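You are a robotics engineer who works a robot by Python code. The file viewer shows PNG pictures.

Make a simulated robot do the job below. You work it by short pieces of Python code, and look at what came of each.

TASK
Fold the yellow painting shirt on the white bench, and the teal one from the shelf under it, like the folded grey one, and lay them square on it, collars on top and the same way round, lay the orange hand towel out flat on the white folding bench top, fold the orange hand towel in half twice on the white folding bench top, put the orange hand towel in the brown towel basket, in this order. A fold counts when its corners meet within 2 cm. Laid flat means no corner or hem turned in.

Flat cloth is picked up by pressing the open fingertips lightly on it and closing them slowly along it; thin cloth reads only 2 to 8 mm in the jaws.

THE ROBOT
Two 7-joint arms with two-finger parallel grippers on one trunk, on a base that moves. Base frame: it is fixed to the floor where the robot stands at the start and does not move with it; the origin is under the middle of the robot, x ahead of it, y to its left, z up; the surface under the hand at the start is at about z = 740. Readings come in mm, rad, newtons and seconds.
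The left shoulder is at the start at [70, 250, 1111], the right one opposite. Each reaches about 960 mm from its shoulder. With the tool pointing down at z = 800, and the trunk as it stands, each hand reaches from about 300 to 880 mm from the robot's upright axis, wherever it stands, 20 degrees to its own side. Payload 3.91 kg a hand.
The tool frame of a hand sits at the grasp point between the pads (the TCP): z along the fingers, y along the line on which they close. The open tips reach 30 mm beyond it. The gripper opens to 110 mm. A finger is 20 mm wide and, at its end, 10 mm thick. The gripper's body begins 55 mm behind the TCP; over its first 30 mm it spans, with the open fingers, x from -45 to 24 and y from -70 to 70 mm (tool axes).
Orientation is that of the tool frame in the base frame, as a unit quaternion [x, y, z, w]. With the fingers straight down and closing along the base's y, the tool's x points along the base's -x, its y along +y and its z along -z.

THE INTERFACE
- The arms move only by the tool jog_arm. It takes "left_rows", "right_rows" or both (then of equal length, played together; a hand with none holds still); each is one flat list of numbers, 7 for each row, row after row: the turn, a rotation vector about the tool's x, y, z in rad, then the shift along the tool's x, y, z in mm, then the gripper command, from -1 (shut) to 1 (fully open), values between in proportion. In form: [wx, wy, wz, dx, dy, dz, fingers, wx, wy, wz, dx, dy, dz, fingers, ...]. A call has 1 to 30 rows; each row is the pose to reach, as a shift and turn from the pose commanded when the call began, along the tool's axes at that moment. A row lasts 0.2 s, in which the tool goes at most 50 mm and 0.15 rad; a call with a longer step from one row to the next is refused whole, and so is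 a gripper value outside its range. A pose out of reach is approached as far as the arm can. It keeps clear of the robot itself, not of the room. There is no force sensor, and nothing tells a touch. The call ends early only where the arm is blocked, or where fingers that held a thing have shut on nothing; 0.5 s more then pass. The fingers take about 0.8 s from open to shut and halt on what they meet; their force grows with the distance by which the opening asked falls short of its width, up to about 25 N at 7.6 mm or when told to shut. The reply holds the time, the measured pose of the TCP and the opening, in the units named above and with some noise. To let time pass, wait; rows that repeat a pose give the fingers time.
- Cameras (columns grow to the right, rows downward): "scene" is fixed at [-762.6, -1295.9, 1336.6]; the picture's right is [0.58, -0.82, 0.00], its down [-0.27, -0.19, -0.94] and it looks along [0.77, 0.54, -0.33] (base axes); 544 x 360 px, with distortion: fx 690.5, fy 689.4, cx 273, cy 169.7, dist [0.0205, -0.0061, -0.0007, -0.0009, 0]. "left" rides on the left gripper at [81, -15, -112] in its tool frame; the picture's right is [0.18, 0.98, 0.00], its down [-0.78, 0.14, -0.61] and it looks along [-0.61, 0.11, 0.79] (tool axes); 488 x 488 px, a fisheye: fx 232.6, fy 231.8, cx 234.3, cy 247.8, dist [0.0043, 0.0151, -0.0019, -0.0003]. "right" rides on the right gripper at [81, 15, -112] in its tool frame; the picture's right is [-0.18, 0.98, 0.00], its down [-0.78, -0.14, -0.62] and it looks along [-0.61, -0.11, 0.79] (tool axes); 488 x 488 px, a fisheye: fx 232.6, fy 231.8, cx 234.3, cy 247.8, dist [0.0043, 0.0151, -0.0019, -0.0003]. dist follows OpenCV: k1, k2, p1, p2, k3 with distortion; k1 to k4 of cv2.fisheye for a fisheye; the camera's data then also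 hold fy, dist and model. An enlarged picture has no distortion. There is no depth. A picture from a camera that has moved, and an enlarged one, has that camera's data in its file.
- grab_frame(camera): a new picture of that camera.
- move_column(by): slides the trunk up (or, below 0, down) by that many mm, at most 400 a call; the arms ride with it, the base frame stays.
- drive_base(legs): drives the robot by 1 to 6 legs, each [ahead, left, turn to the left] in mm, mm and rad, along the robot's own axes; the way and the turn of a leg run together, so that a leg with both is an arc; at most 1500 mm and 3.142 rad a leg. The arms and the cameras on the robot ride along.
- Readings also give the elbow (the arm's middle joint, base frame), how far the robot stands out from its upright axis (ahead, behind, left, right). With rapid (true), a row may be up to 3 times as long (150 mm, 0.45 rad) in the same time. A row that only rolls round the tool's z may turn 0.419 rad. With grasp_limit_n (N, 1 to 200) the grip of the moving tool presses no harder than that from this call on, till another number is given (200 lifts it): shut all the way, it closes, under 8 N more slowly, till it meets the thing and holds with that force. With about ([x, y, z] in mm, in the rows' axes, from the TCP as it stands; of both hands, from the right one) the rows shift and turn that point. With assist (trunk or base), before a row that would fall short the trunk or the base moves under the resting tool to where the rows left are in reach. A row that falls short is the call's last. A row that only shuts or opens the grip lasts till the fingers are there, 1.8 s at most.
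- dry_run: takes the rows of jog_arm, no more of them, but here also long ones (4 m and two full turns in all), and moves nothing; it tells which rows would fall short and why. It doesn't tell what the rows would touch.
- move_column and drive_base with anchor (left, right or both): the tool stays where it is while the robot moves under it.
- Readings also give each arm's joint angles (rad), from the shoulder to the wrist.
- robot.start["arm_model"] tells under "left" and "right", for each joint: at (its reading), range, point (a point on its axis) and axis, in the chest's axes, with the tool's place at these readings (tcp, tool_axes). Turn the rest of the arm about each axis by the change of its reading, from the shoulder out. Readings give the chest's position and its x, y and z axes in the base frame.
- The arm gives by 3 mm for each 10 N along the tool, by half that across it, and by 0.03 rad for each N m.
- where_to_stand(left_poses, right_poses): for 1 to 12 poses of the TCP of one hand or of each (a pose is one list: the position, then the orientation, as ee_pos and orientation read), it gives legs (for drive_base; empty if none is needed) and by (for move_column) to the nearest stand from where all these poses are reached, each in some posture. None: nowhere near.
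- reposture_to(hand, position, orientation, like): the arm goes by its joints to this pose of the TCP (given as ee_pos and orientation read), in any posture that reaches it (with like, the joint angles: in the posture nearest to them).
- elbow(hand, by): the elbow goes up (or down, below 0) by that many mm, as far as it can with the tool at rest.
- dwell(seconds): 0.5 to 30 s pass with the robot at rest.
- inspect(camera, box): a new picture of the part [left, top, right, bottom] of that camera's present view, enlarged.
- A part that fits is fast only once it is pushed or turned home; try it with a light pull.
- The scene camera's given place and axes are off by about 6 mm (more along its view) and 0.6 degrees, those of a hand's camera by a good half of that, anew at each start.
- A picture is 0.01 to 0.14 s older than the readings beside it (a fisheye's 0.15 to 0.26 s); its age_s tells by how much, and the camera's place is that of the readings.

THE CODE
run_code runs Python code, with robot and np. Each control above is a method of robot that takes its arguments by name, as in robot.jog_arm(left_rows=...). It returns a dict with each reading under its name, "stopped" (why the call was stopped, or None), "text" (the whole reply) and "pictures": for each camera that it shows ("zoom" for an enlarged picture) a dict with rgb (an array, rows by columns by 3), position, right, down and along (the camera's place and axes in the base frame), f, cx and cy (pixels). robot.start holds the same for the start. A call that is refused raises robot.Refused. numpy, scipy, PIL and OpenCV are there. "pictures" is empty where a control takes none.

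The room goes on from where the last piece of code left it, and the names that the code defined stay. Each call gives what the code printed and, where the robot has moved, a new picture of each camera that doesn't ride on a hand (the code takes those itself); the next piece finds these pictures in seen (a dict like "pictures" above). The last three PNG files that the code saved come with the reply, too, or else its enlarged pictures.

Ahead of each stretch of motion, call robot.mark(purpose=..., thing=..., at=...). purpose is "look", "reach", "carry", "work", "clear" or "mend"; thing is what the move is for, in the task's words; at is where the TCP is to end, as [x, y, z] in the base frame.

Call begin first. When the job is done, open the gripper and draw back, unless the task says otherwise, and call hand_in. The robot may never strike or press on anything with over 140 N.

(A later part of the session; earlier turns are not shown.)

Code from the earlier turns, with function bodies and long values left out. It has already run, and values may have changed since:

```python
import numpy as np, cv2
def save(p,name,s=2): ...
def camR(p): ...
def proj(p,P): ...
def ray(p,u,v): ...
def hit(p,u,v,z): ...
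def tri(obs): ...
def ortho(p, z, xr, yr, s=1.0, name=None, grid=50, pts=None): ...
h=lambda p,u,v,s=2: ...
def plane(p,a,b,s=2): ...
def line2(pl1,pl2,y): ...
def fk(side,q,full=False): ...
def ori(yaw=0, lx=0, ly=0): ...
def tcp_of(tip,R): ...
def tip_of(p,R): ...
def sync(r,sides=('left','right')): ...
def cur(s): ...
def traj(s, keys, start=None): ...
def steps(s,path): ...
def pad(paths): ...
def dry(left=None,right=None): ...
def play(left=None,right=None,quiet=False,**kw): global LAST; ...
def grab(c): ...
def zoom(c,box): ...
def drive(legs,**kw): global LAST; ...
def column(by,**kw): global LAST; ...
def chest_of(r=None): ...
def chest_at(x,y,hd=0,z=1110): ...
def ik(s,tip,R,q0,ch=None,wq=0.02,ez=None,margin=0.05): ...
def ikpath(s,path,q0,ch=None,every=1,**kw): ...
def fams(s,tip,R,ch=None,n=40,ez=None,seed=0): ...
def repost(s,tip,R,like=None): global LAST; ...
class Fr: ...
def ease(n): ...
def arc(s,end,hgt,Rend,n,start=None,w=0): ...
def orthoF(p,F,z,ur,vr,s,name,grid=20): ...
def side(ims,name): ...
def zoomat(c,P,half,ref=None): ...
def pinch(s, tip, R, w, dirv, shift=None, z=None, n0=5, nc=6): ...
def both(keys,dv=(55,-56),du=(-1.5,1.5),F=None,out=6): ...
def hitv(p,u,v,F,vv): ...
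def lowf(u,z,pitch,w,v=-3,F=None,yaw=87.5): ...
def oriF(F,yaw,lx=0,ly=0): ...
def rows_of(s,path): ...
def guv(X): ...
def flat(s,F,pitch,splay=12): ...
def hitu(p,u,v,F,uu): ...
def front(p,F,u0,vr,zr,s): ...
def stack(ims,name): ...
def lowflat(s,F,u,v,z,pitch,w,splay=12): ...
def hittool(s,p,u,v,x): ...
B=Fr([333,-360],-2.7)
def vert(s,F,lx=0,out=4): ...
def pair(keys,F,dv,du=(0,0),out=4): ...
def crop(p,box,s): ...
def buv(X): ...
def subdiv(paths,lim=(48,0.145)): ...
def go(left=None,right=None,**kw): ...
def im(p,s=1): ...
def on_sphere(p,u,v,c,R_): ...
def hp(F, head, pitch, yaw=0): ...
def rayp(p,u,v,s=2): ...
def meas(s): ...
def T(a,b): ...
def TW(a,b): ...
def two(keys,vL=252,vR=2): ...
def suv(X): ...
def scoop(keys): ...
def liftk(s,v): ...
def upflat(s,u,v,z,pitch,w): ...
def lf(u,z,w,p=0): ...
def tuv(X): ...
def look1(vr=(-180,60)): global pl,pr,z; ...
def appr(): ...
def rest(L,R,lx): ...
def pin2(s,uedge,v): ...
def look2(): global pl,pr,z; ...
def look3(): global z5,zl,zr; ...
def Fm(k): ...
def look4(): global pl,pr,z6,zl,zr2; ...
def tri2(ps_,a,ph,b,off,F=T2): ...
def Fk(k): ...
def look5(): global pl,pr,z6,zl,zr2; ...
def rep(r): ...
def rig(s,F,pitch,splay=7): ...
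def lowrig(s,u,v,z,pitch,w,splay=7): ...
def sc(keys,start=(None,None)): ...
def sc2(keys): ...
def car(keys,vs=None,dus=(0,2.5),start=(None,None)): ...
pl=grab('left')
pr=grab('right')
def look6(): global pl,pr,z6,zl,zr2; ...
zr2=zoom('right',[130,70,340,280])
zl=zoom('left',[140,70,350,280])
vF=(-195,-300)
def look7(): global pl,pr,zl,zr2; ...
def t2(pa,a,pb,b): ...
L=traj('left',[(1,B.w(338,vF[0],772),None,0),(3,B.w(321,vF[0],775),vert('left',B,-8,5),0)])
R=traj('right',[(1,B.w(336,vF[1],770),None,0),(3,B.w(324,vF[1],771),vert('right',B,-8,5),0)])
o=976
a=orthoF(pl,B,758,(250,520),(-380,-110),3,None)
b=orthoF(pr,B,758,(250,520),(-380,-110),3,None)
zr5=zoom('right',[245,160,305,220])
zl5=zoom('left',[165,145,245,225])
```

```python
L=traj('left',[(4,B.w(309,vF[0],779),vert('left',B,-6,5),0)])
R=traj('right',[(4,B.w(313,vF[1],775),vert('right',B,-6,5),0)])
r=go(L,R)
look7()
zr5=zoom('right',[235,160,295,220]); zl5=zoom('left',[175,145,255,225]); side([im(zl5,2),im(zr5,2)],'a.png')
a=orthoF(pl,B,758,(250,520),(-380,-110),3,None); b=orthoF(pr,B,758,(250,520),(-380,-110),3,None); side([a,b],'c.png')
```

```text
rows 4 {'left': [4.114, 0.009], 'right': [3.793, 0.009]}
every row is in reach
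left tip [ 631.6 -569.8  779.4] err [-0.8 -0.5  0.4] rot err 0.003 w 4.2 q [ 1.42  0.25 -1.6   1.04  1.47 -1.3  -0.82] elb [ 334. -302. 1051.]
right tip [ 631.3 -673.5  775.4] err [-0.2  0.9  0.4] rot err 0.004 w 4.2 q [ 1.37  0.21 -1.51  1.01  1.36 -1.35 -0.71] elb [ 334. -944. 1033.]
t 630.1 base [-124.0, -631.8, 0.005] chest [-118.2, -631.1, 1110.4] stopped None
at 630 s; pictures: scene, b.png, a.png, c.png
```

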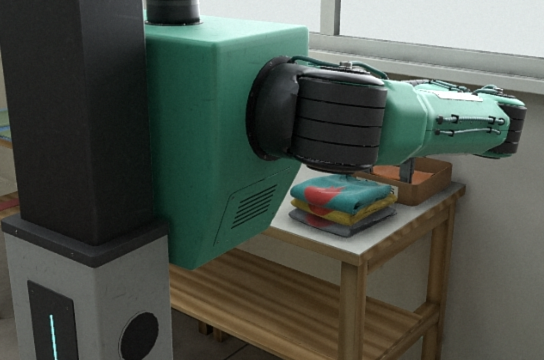

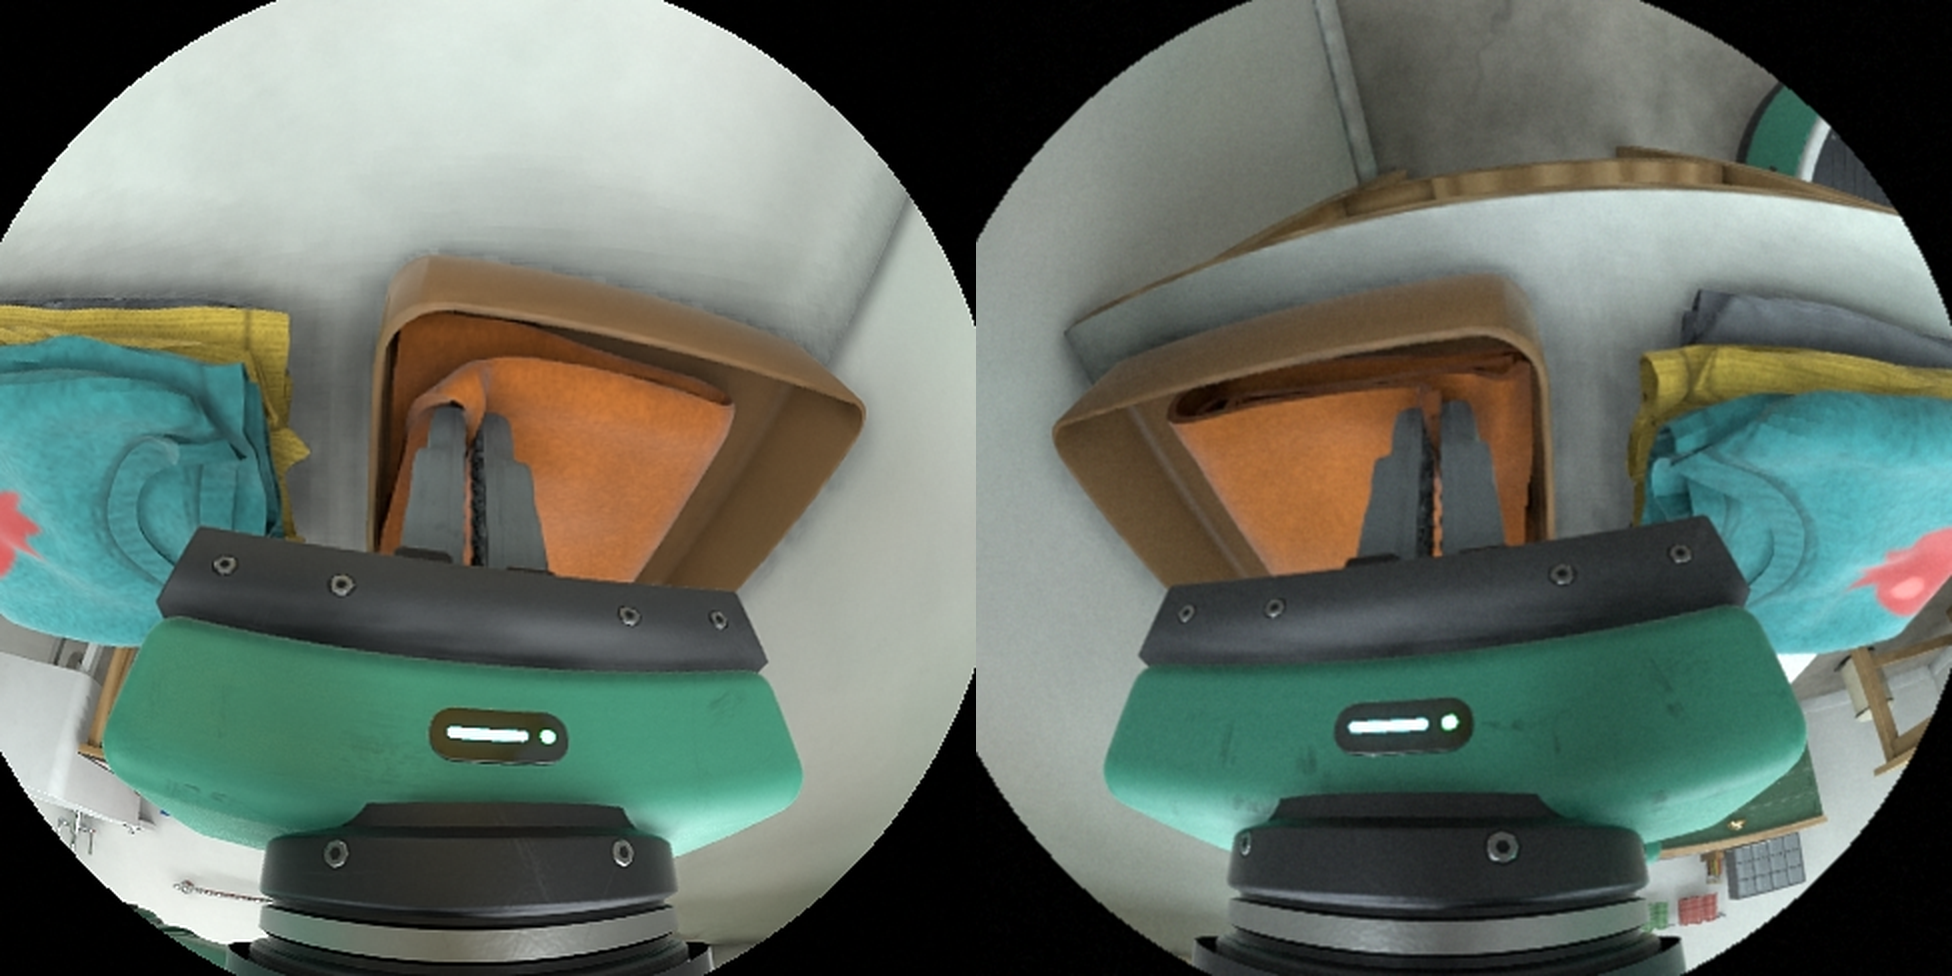

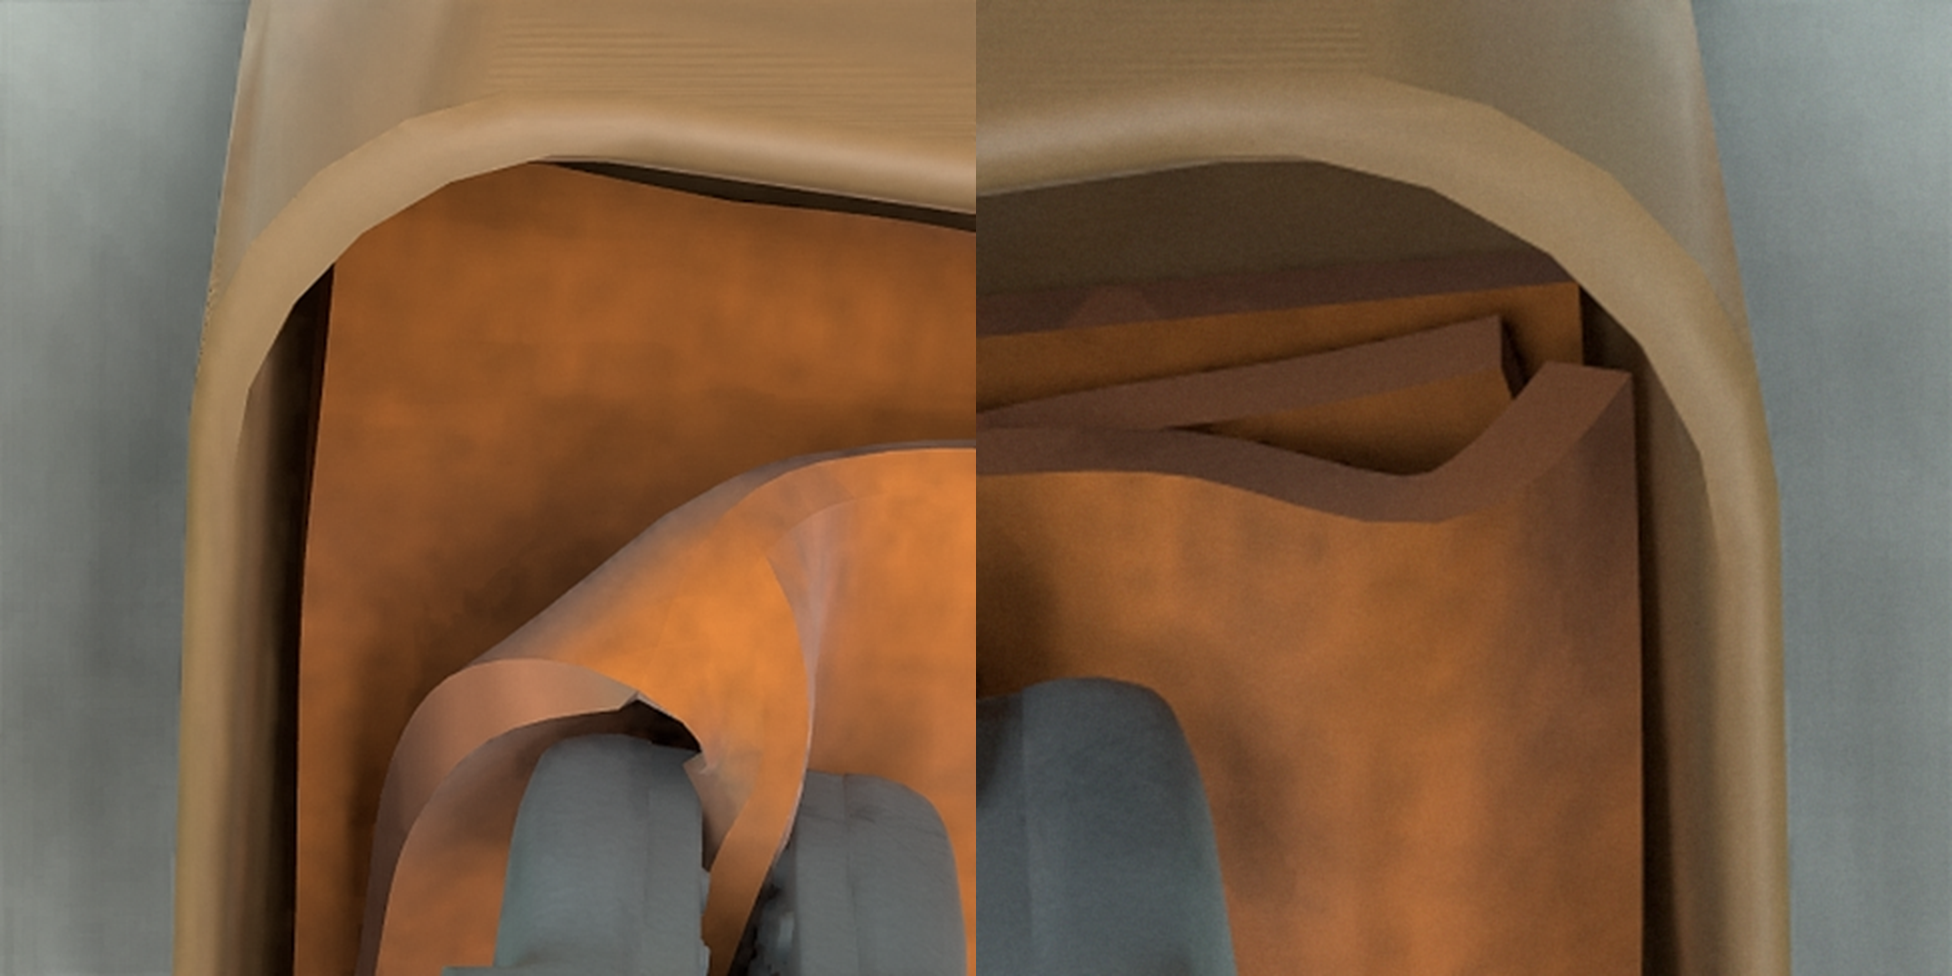

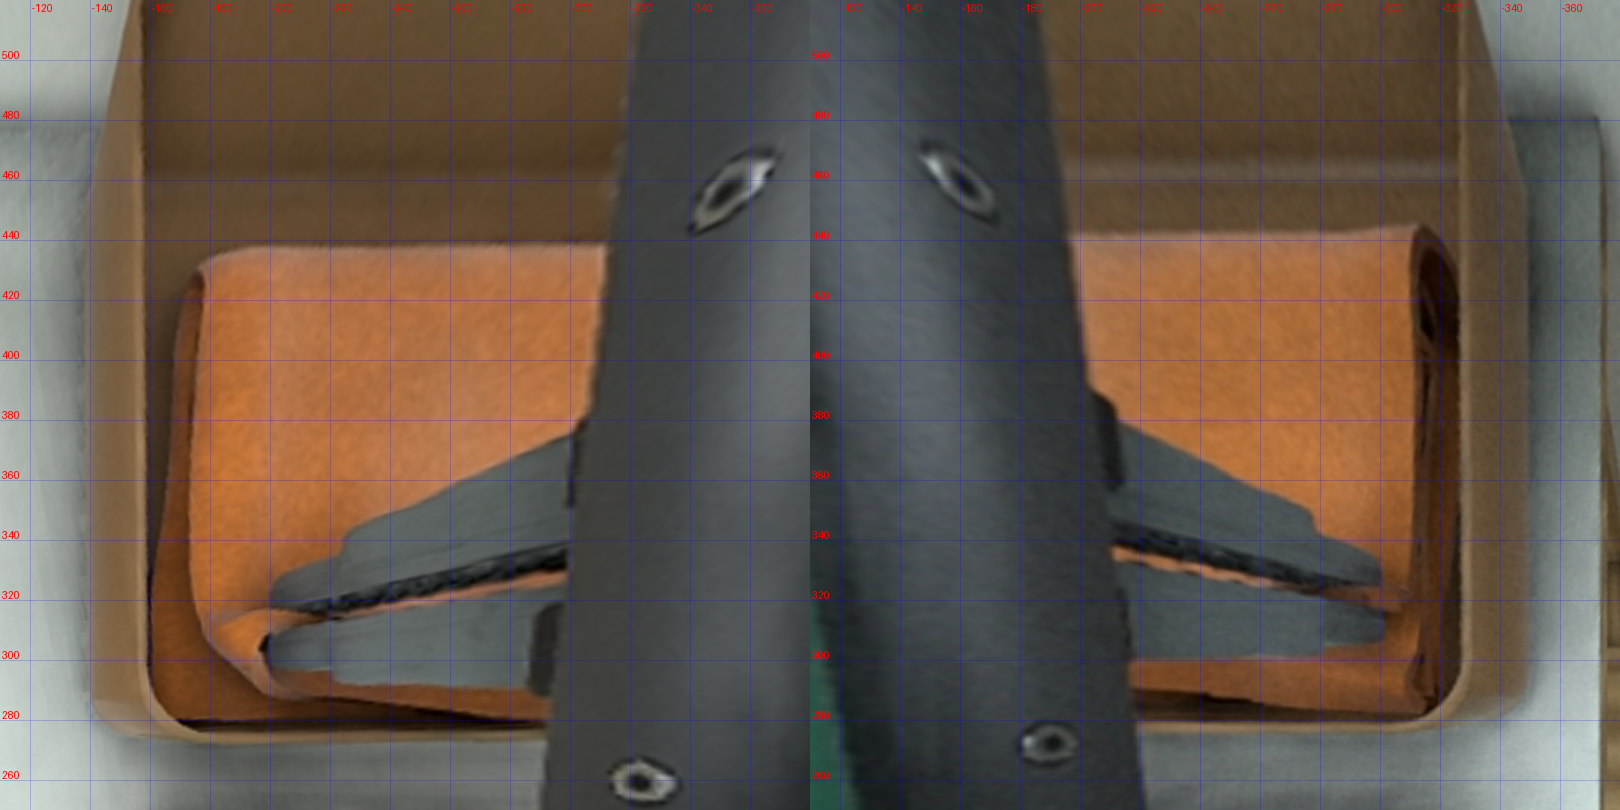

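```python
import inspect as _i
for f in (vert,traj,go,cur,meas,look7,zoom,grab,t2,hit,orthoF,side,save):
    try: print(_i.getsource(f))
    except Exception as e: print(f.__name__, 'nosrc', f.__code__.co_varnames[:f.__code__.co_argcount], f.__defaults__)
print(cur('left'),cur('right'))
look7()
```

```text
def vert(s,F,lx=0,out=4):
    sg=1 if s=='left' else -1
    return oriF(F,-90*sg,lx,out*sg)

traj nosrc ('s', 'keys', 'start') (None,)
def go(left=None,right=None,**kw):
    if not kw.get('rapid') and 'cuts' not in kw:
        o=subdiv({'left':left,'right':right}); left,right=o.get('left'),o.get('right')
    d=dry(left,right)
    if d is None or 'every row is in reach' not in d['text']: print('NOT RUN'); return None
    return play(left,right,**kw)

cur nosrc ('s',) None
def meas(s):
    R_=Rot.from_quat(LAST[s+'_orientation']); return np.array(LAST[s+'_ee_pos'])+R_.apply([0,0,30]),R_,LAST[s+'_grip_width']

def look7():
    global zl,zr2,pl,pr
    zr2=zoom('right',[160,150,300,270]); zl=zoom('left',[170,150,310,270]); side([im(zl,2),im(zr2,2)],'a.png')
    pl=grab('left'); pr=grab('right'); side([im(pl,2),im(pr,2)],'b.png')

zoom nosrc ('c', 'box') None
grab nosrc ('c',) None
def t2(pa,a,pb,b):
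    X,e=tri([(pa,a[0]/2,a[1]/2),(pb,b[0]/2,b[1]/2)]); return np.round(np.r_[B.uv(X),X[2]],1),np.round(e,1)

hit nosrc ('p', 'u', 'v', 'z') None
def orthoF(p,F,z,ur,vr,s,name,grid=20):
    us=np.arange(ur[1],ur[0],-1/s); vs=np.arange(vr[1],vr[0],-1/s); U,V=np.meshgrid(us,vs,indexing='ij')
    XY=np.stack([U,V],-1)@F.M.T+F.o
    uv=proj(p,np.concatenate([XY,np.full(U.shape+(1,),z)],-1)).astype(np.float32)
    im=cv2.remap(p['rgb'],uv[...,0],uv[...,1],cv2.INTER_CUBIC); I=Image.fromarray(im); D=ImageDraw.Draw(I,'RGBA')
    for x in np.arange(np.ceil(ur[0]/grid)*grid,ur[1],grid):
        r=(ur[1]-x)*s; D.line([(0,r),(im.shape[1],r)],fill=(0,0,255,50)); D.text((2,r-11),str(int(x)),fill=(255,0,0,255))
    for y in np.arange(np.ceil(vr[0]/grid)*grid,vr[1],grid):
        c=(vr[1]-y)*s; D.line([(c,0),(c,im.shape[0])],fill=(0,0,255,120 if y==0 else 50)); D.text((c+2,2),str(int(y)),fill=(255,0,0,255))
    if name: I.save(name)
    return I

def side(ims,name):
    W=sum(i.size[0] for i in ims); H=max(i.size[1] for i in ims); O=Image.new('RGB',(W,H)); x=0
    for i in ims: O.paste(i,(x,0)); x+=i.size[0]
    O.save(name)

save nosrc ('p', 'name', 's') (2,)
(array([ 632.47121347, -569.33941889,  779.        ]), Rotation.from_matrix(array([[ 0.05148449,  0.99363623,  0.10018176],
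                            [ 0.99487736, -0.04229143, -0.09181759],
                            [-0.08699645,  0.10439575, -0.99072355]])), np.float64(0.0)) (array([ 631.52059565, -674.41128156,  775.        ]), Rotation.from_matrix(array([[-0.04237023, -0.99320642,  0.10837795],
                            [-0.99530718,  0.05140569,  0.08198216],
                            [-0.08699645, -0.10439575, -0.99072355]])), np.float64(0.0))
at 630 s; pictures: a.png, b.png
```

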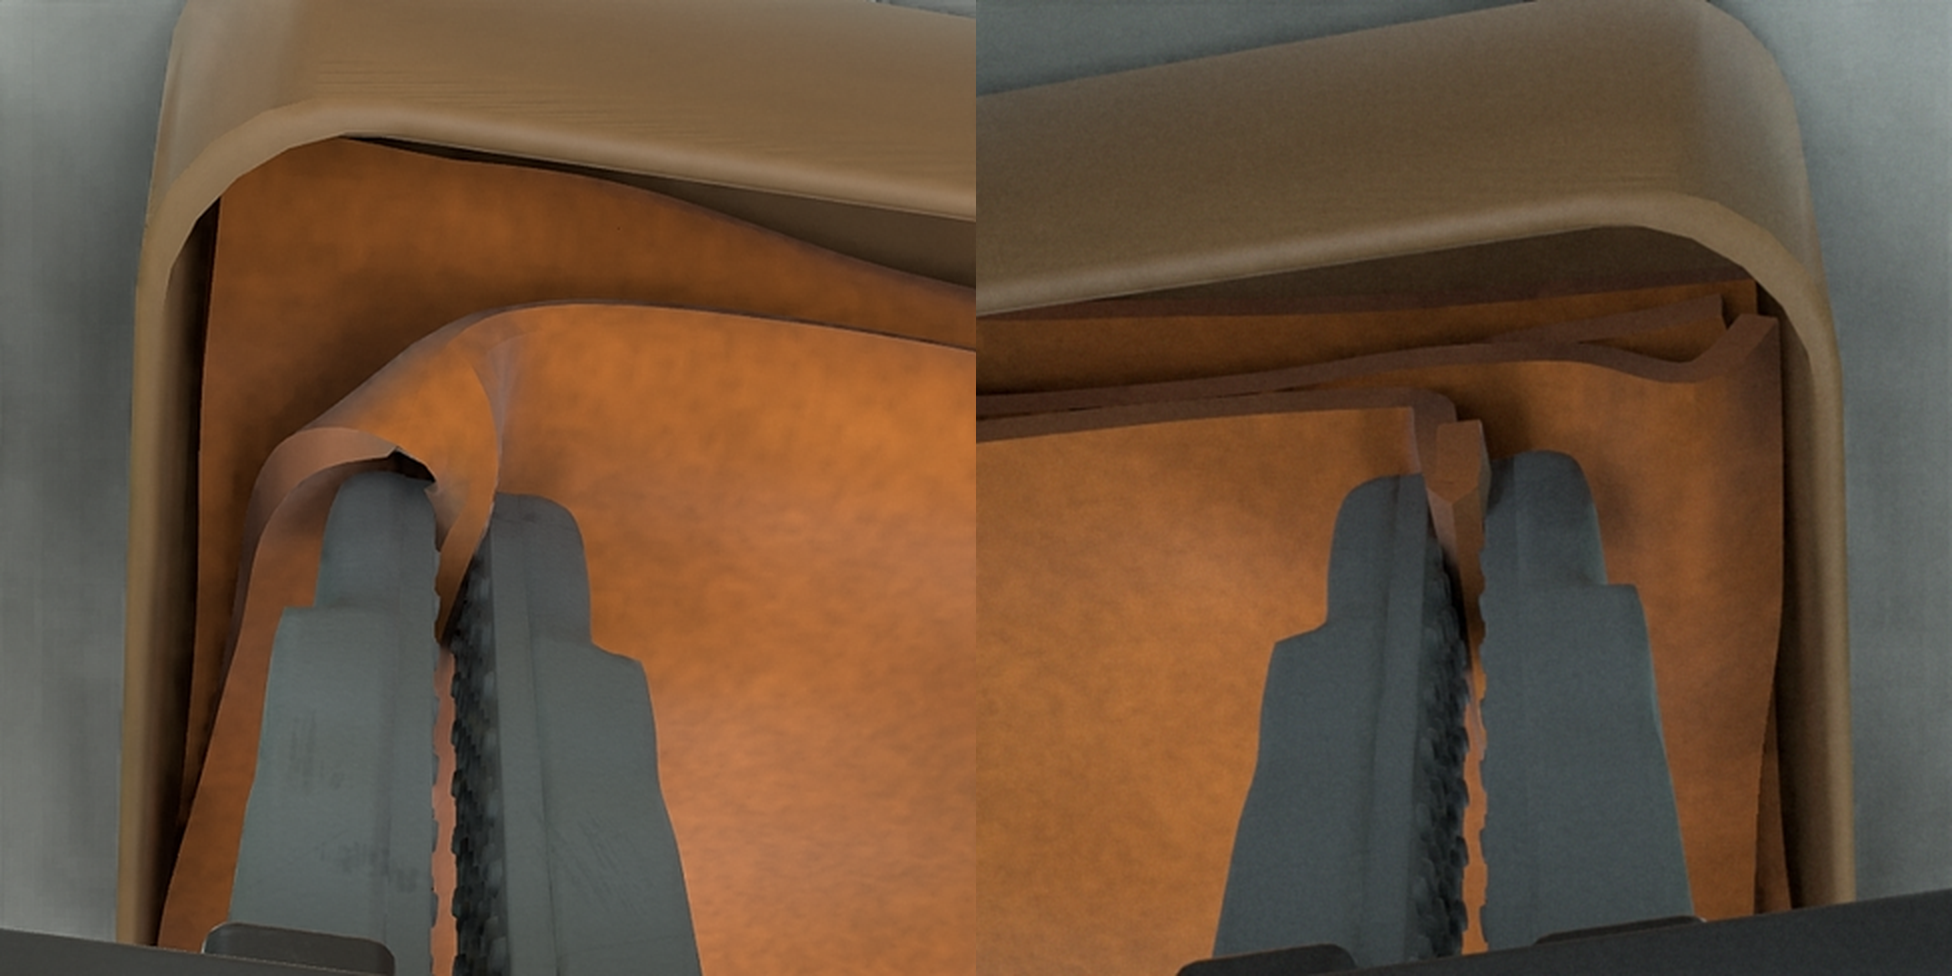

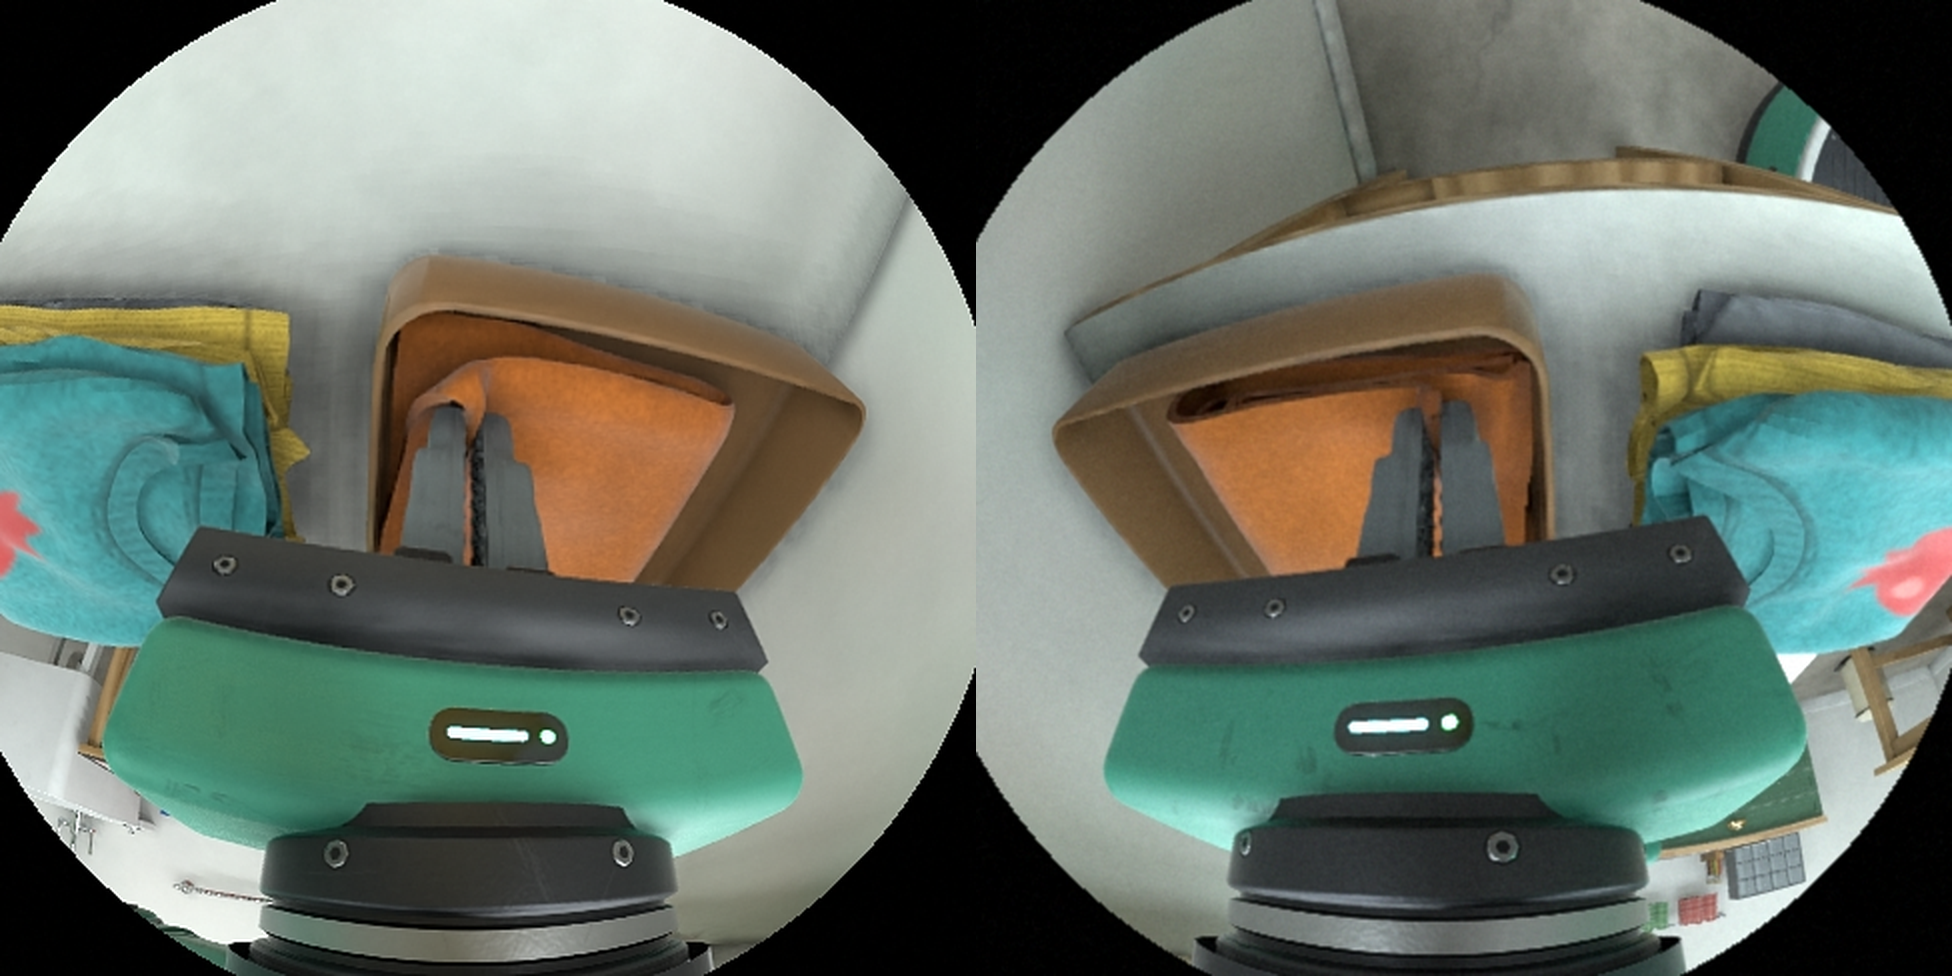

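```python
robot.mark(purpose='clear',thing='orange hand towel top layer',at=list(tcp_of(B.w(315,-300,776),vert('right',B,-6,5))))
L=traj('left',[(3,B.w(311,-195,779),None,17),(1,None,None,17)])
R=traj('right',[(3,B.w(315,-300,776),None,17),(1,None,None,17)])
r=go(L,R)
print(meas('left')[2],meas('right')[2])
look7()
```

```text
rows 4 {'left': [0.963, 0.0], 'right': [1.077, 0.0]}
every row is in reach
left tip [ 633.3 -570.1  779.9] err [-1.2 -0.6  0.9] rot err 0.007 w 17.4 q [ 1.42  0.24 -1.6   1.02  1.47 -1.31 -0.83] elb [ 334. -304. 1051.]
right tip [ 633.1 -674.   776.2] err [-0.4  0.5  0.2] rot err 0.003 w 17.1 q [ 1.37  0.2  -1.51  1.    1.37 -1.35 -0.72] elb [ 334. -943. 1033.]
t 635.9 base [-124.0, -631.8, 0.005] chest [-118.2, -631.2, 1110.4] stopped None
17.4 17.1
at 636 s; pictures: scene, a.png, b.png
```

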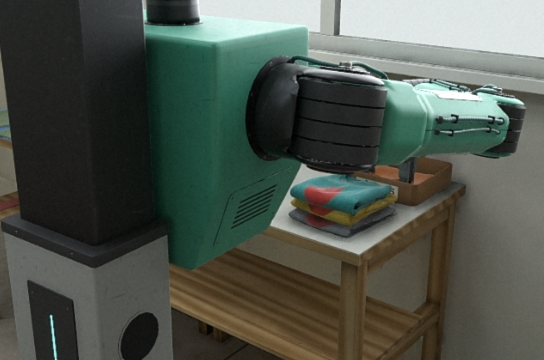

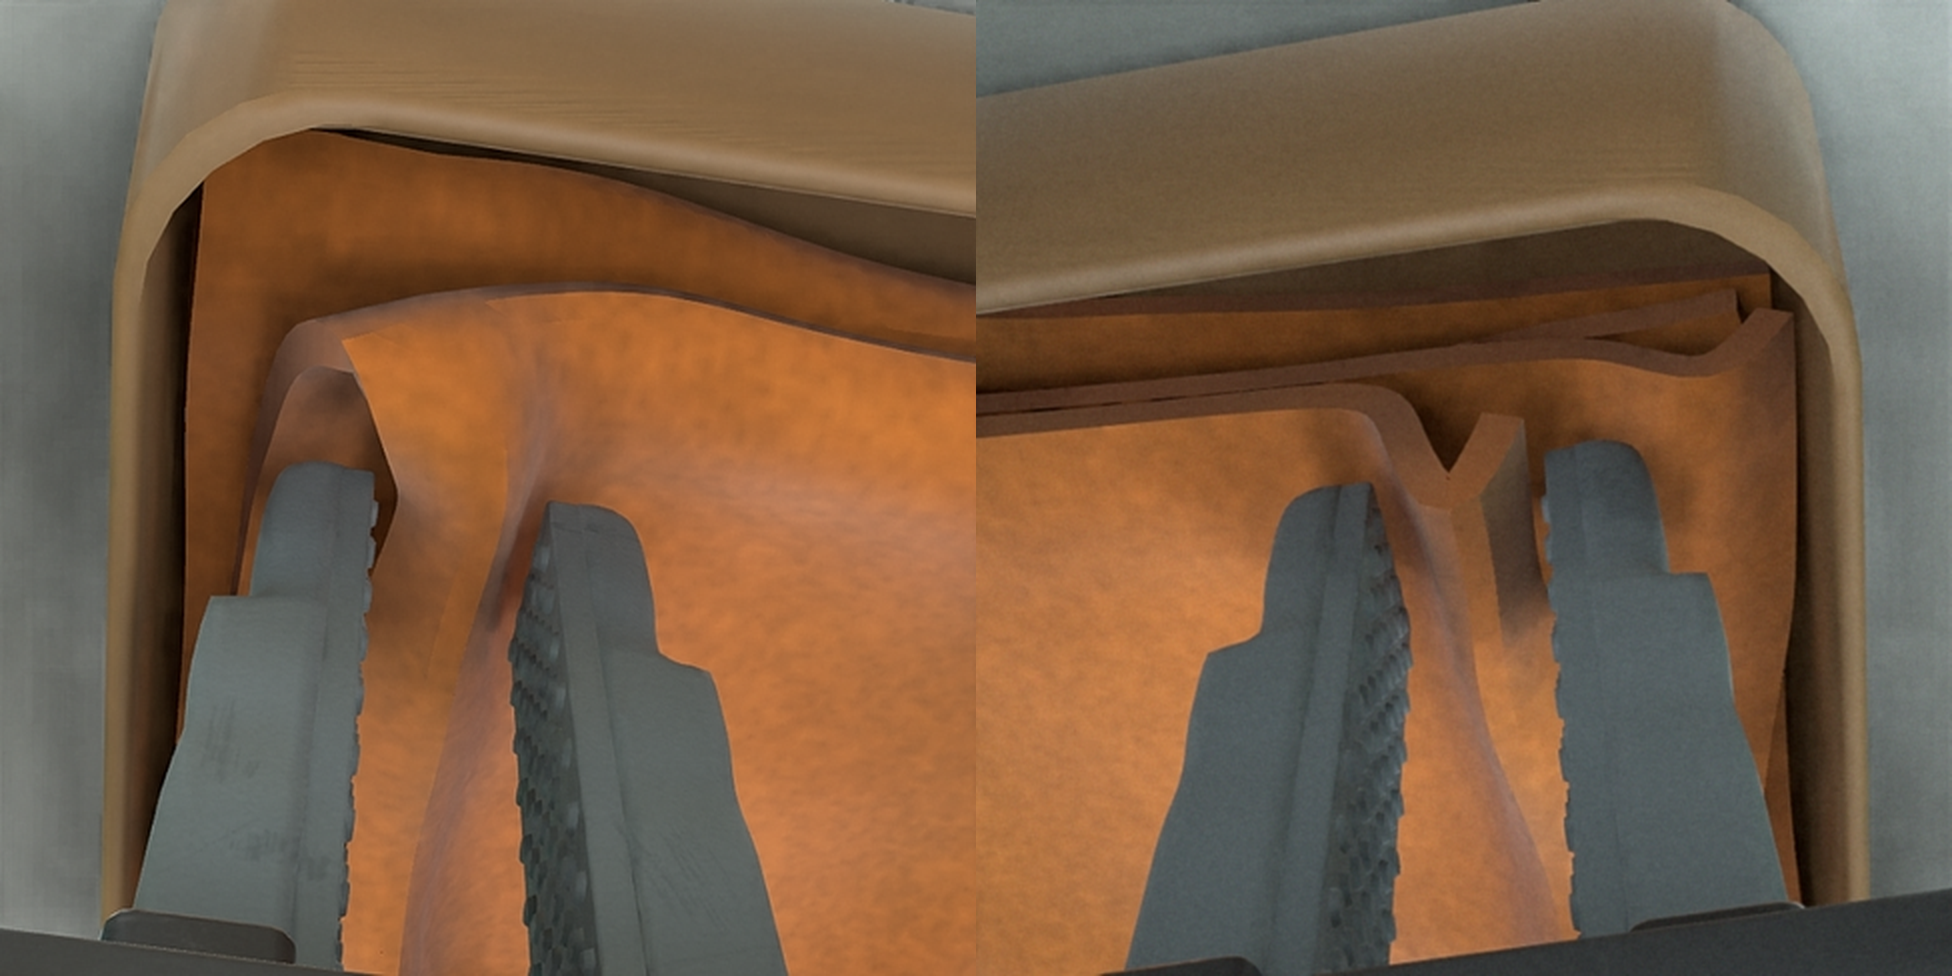

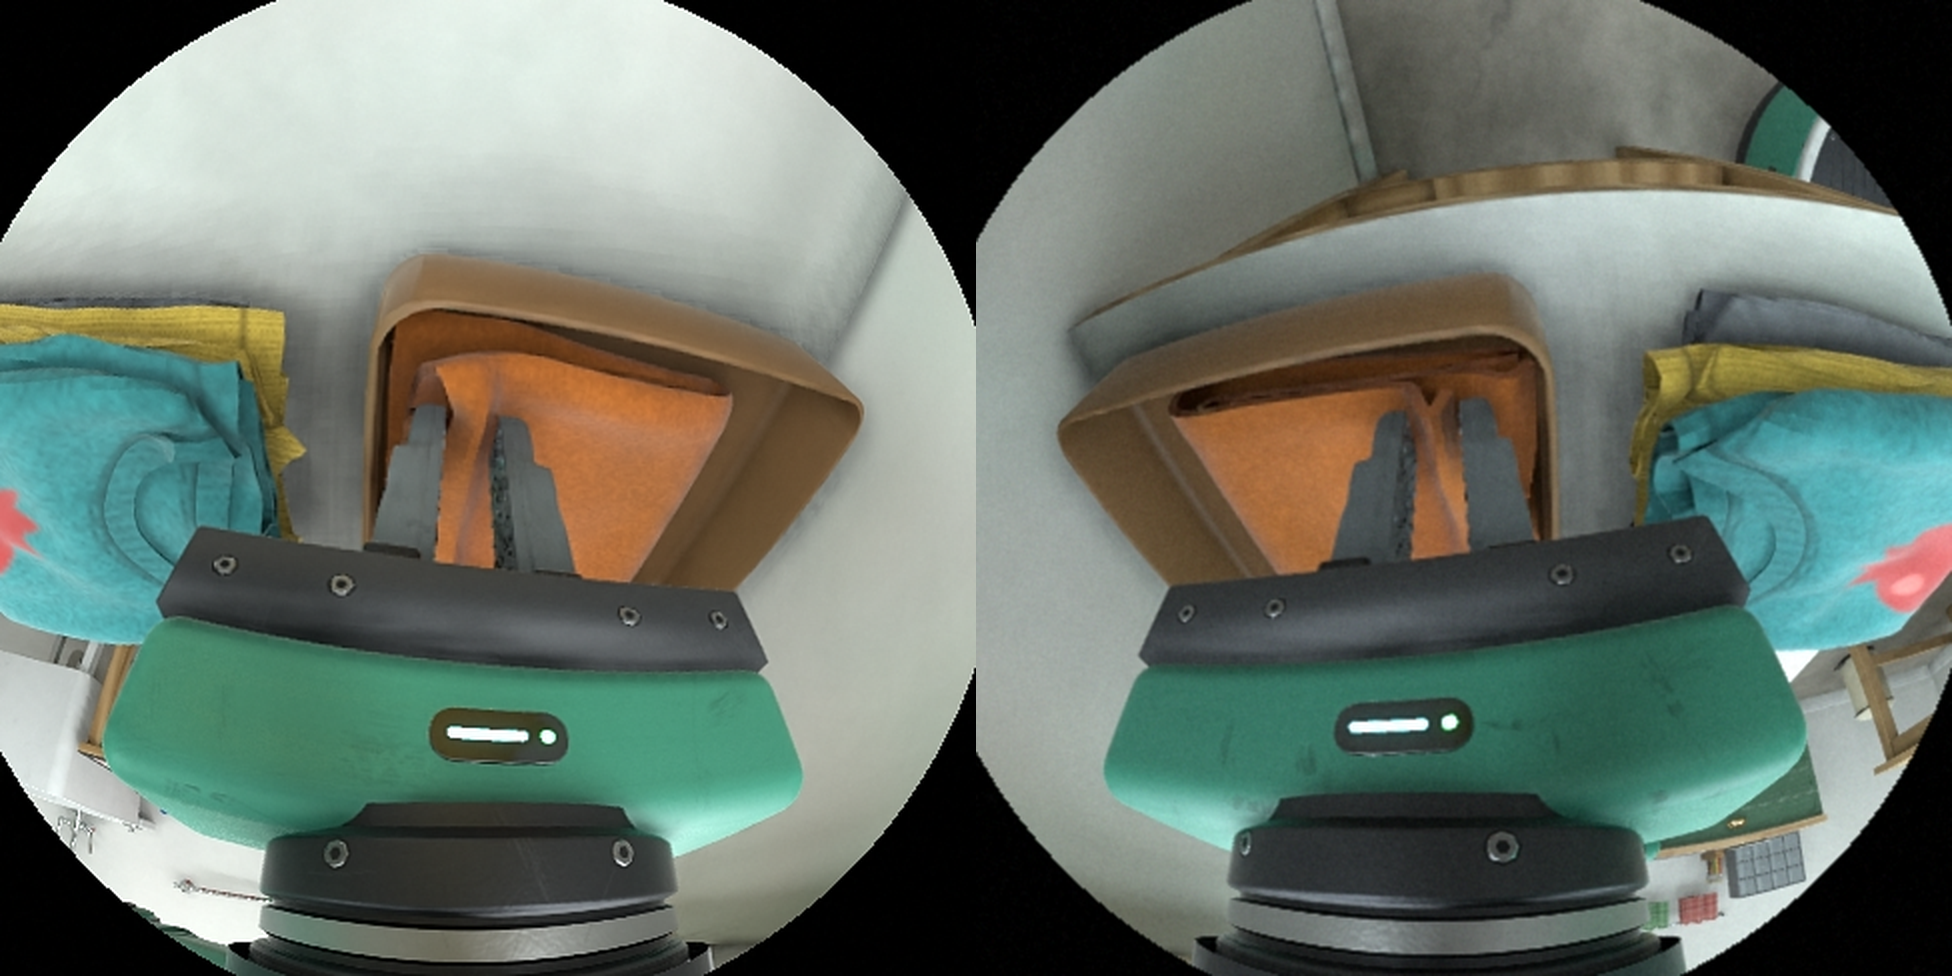

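```python
robot.mark(purpose='clear',thing='orange hand towel',at=list(tcp_of(B.w(313,-300,806),vert('right',B,-6,5))))
L=traj('left',[(5,B.w(310,-195,808),None,17)])
R=traj('right',[(5,B.w(313,-300,806),None,17)])
r=go(L,R)
look7()
```

```text
rows 5 {'left': [8.589, 0.0], 'right': [8.9, 0.0]}
every row is in reach
left tip [ 632.9 -569.7  808.5] err [-0.6 -0.3  0.5] rot err 0.007 w 17.4 q [ 1.46  0.26 -1.6   1.05  1.5  -1.33 -0.82] elb [ 336. -299. 1069.]
right tip [ 631.2 -674.1  805.8] err [-0.3  0.3 -0.2] rot err 0.003 w 17.1 q [ 1.4   0.22 -1.49  1.04  1.38 -1.39 -0.7 ] elb [ 336. -948. 1047.]
t 637.3 base [-124.0, -631.8, 0.005] chest [-118.3, -631.2, 1110.7] stopped None
at 637 s; pictures: scene, a.png, b.png
```

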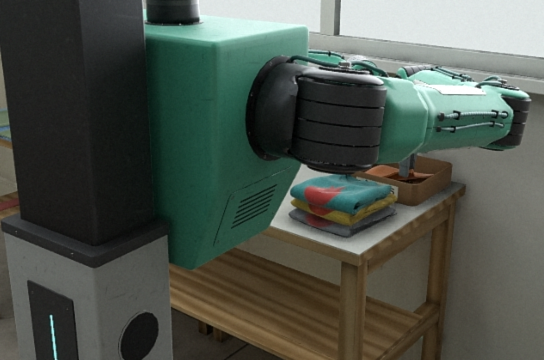

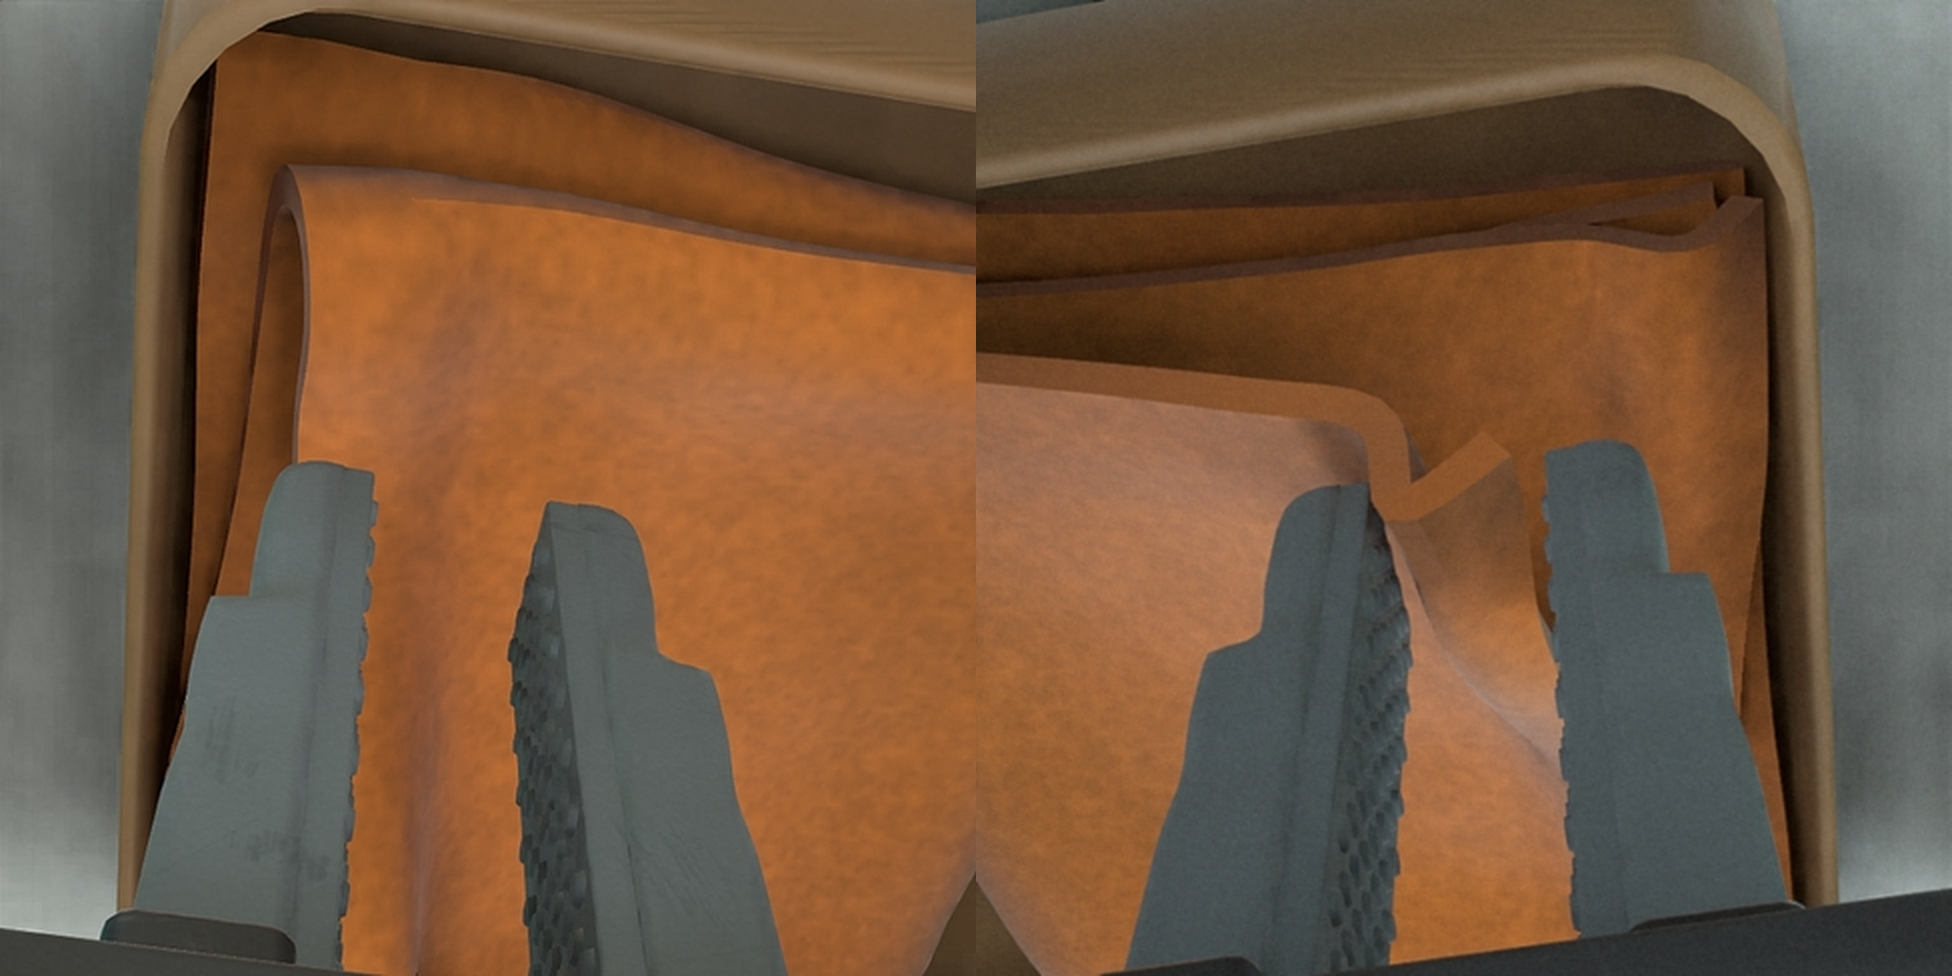

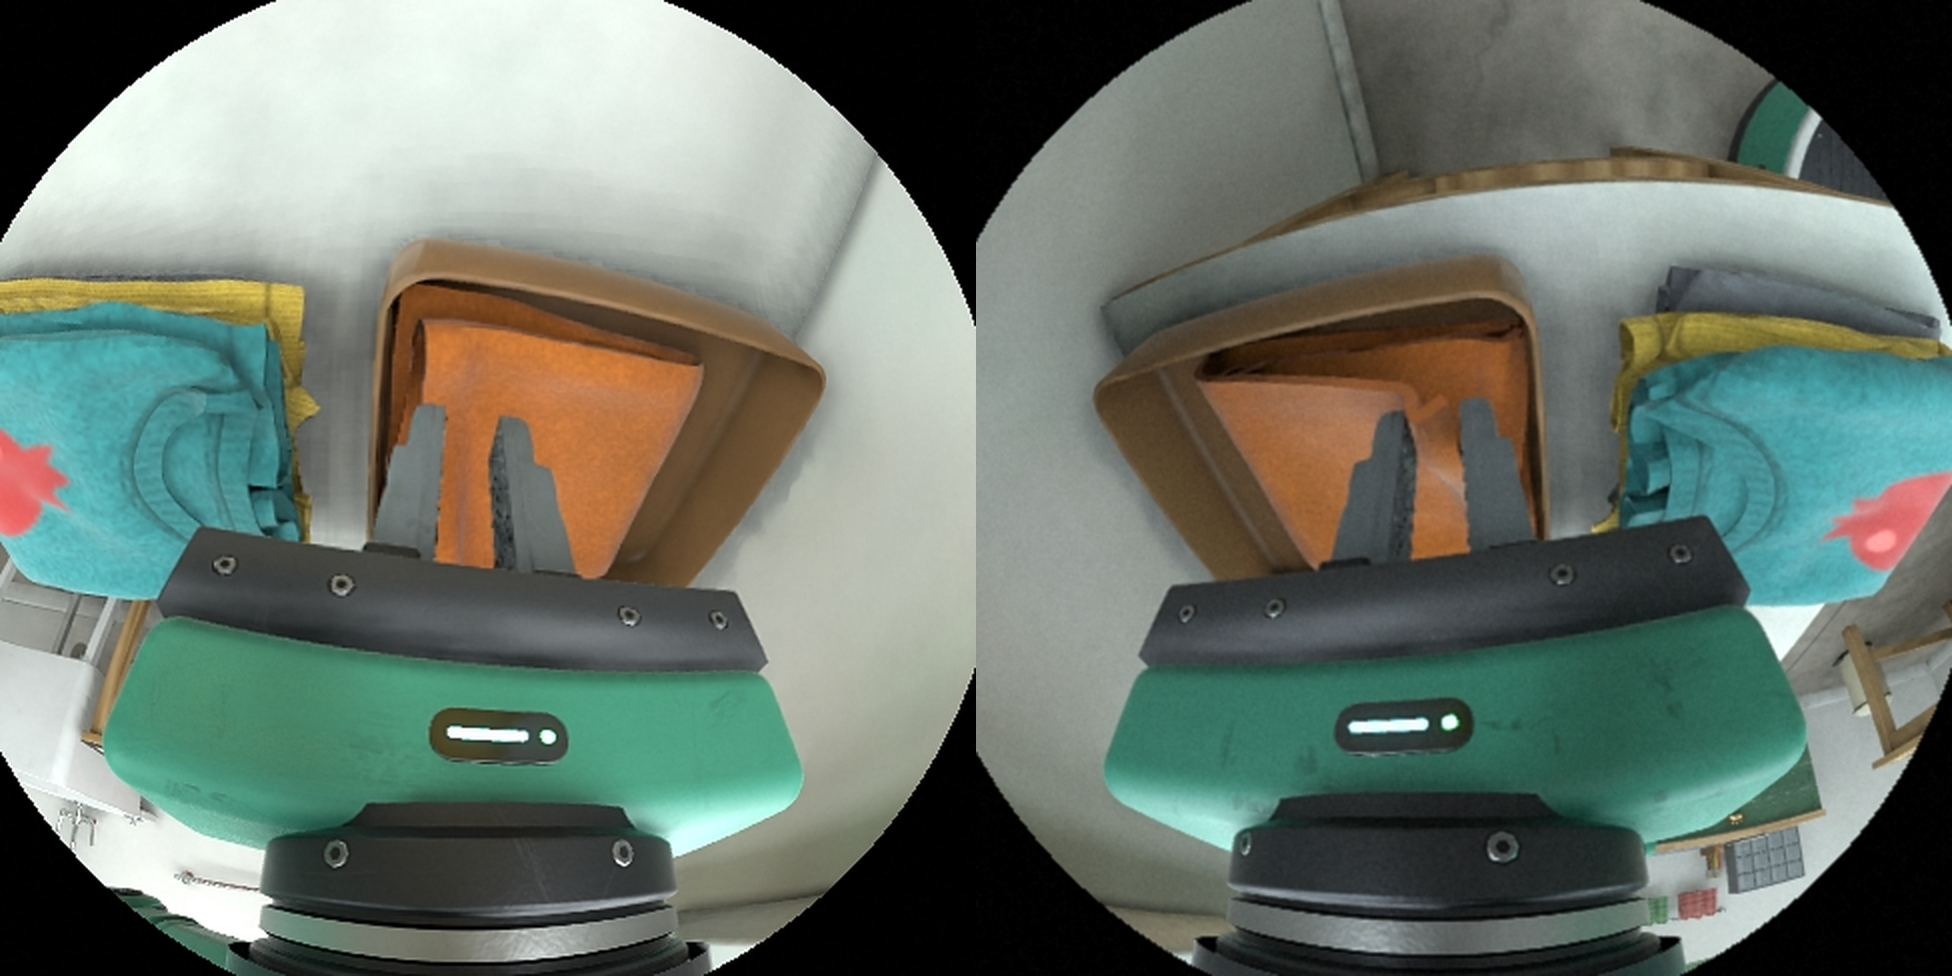

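```python
robot.mark(purpose='clear',thing='orange hand towel',at=list(tcp_of(B.w(303,-300,807),vert('right',B,-6,5))))
R=traj('right',[(4,B.w(303,-300,807),None,44),(1,None,None,44)])
r=go(None,R)
look7()
```

```text
rows 5 {'right': [3.455, 0.0]}
every row is in reach
left tip [ 633.  -569.6  808.2] err [-0.5 -0.2  0.2] rot err 0.007 w 17.4 q [ 1.46  0.26 -1.6   1.05  1.5  -1.33 -0.82] elb [ 336. -299. 1069.]
right tip [ 621.5 -673.9  806.7] err [-0.1  0.1 -0.3] rot err 0.003 w 44.4 q [ 1.4   0.24 -1.49  1.1   1.37 -1.4  -0.67] elb [ 334. -958. 1046.]
t 638.4 base [-124.0, -631.8, 0.005] chest [-118.2, -631.2, 1110.7] stopped None
at 638 s; pictures: scene, a.png, b.png
```

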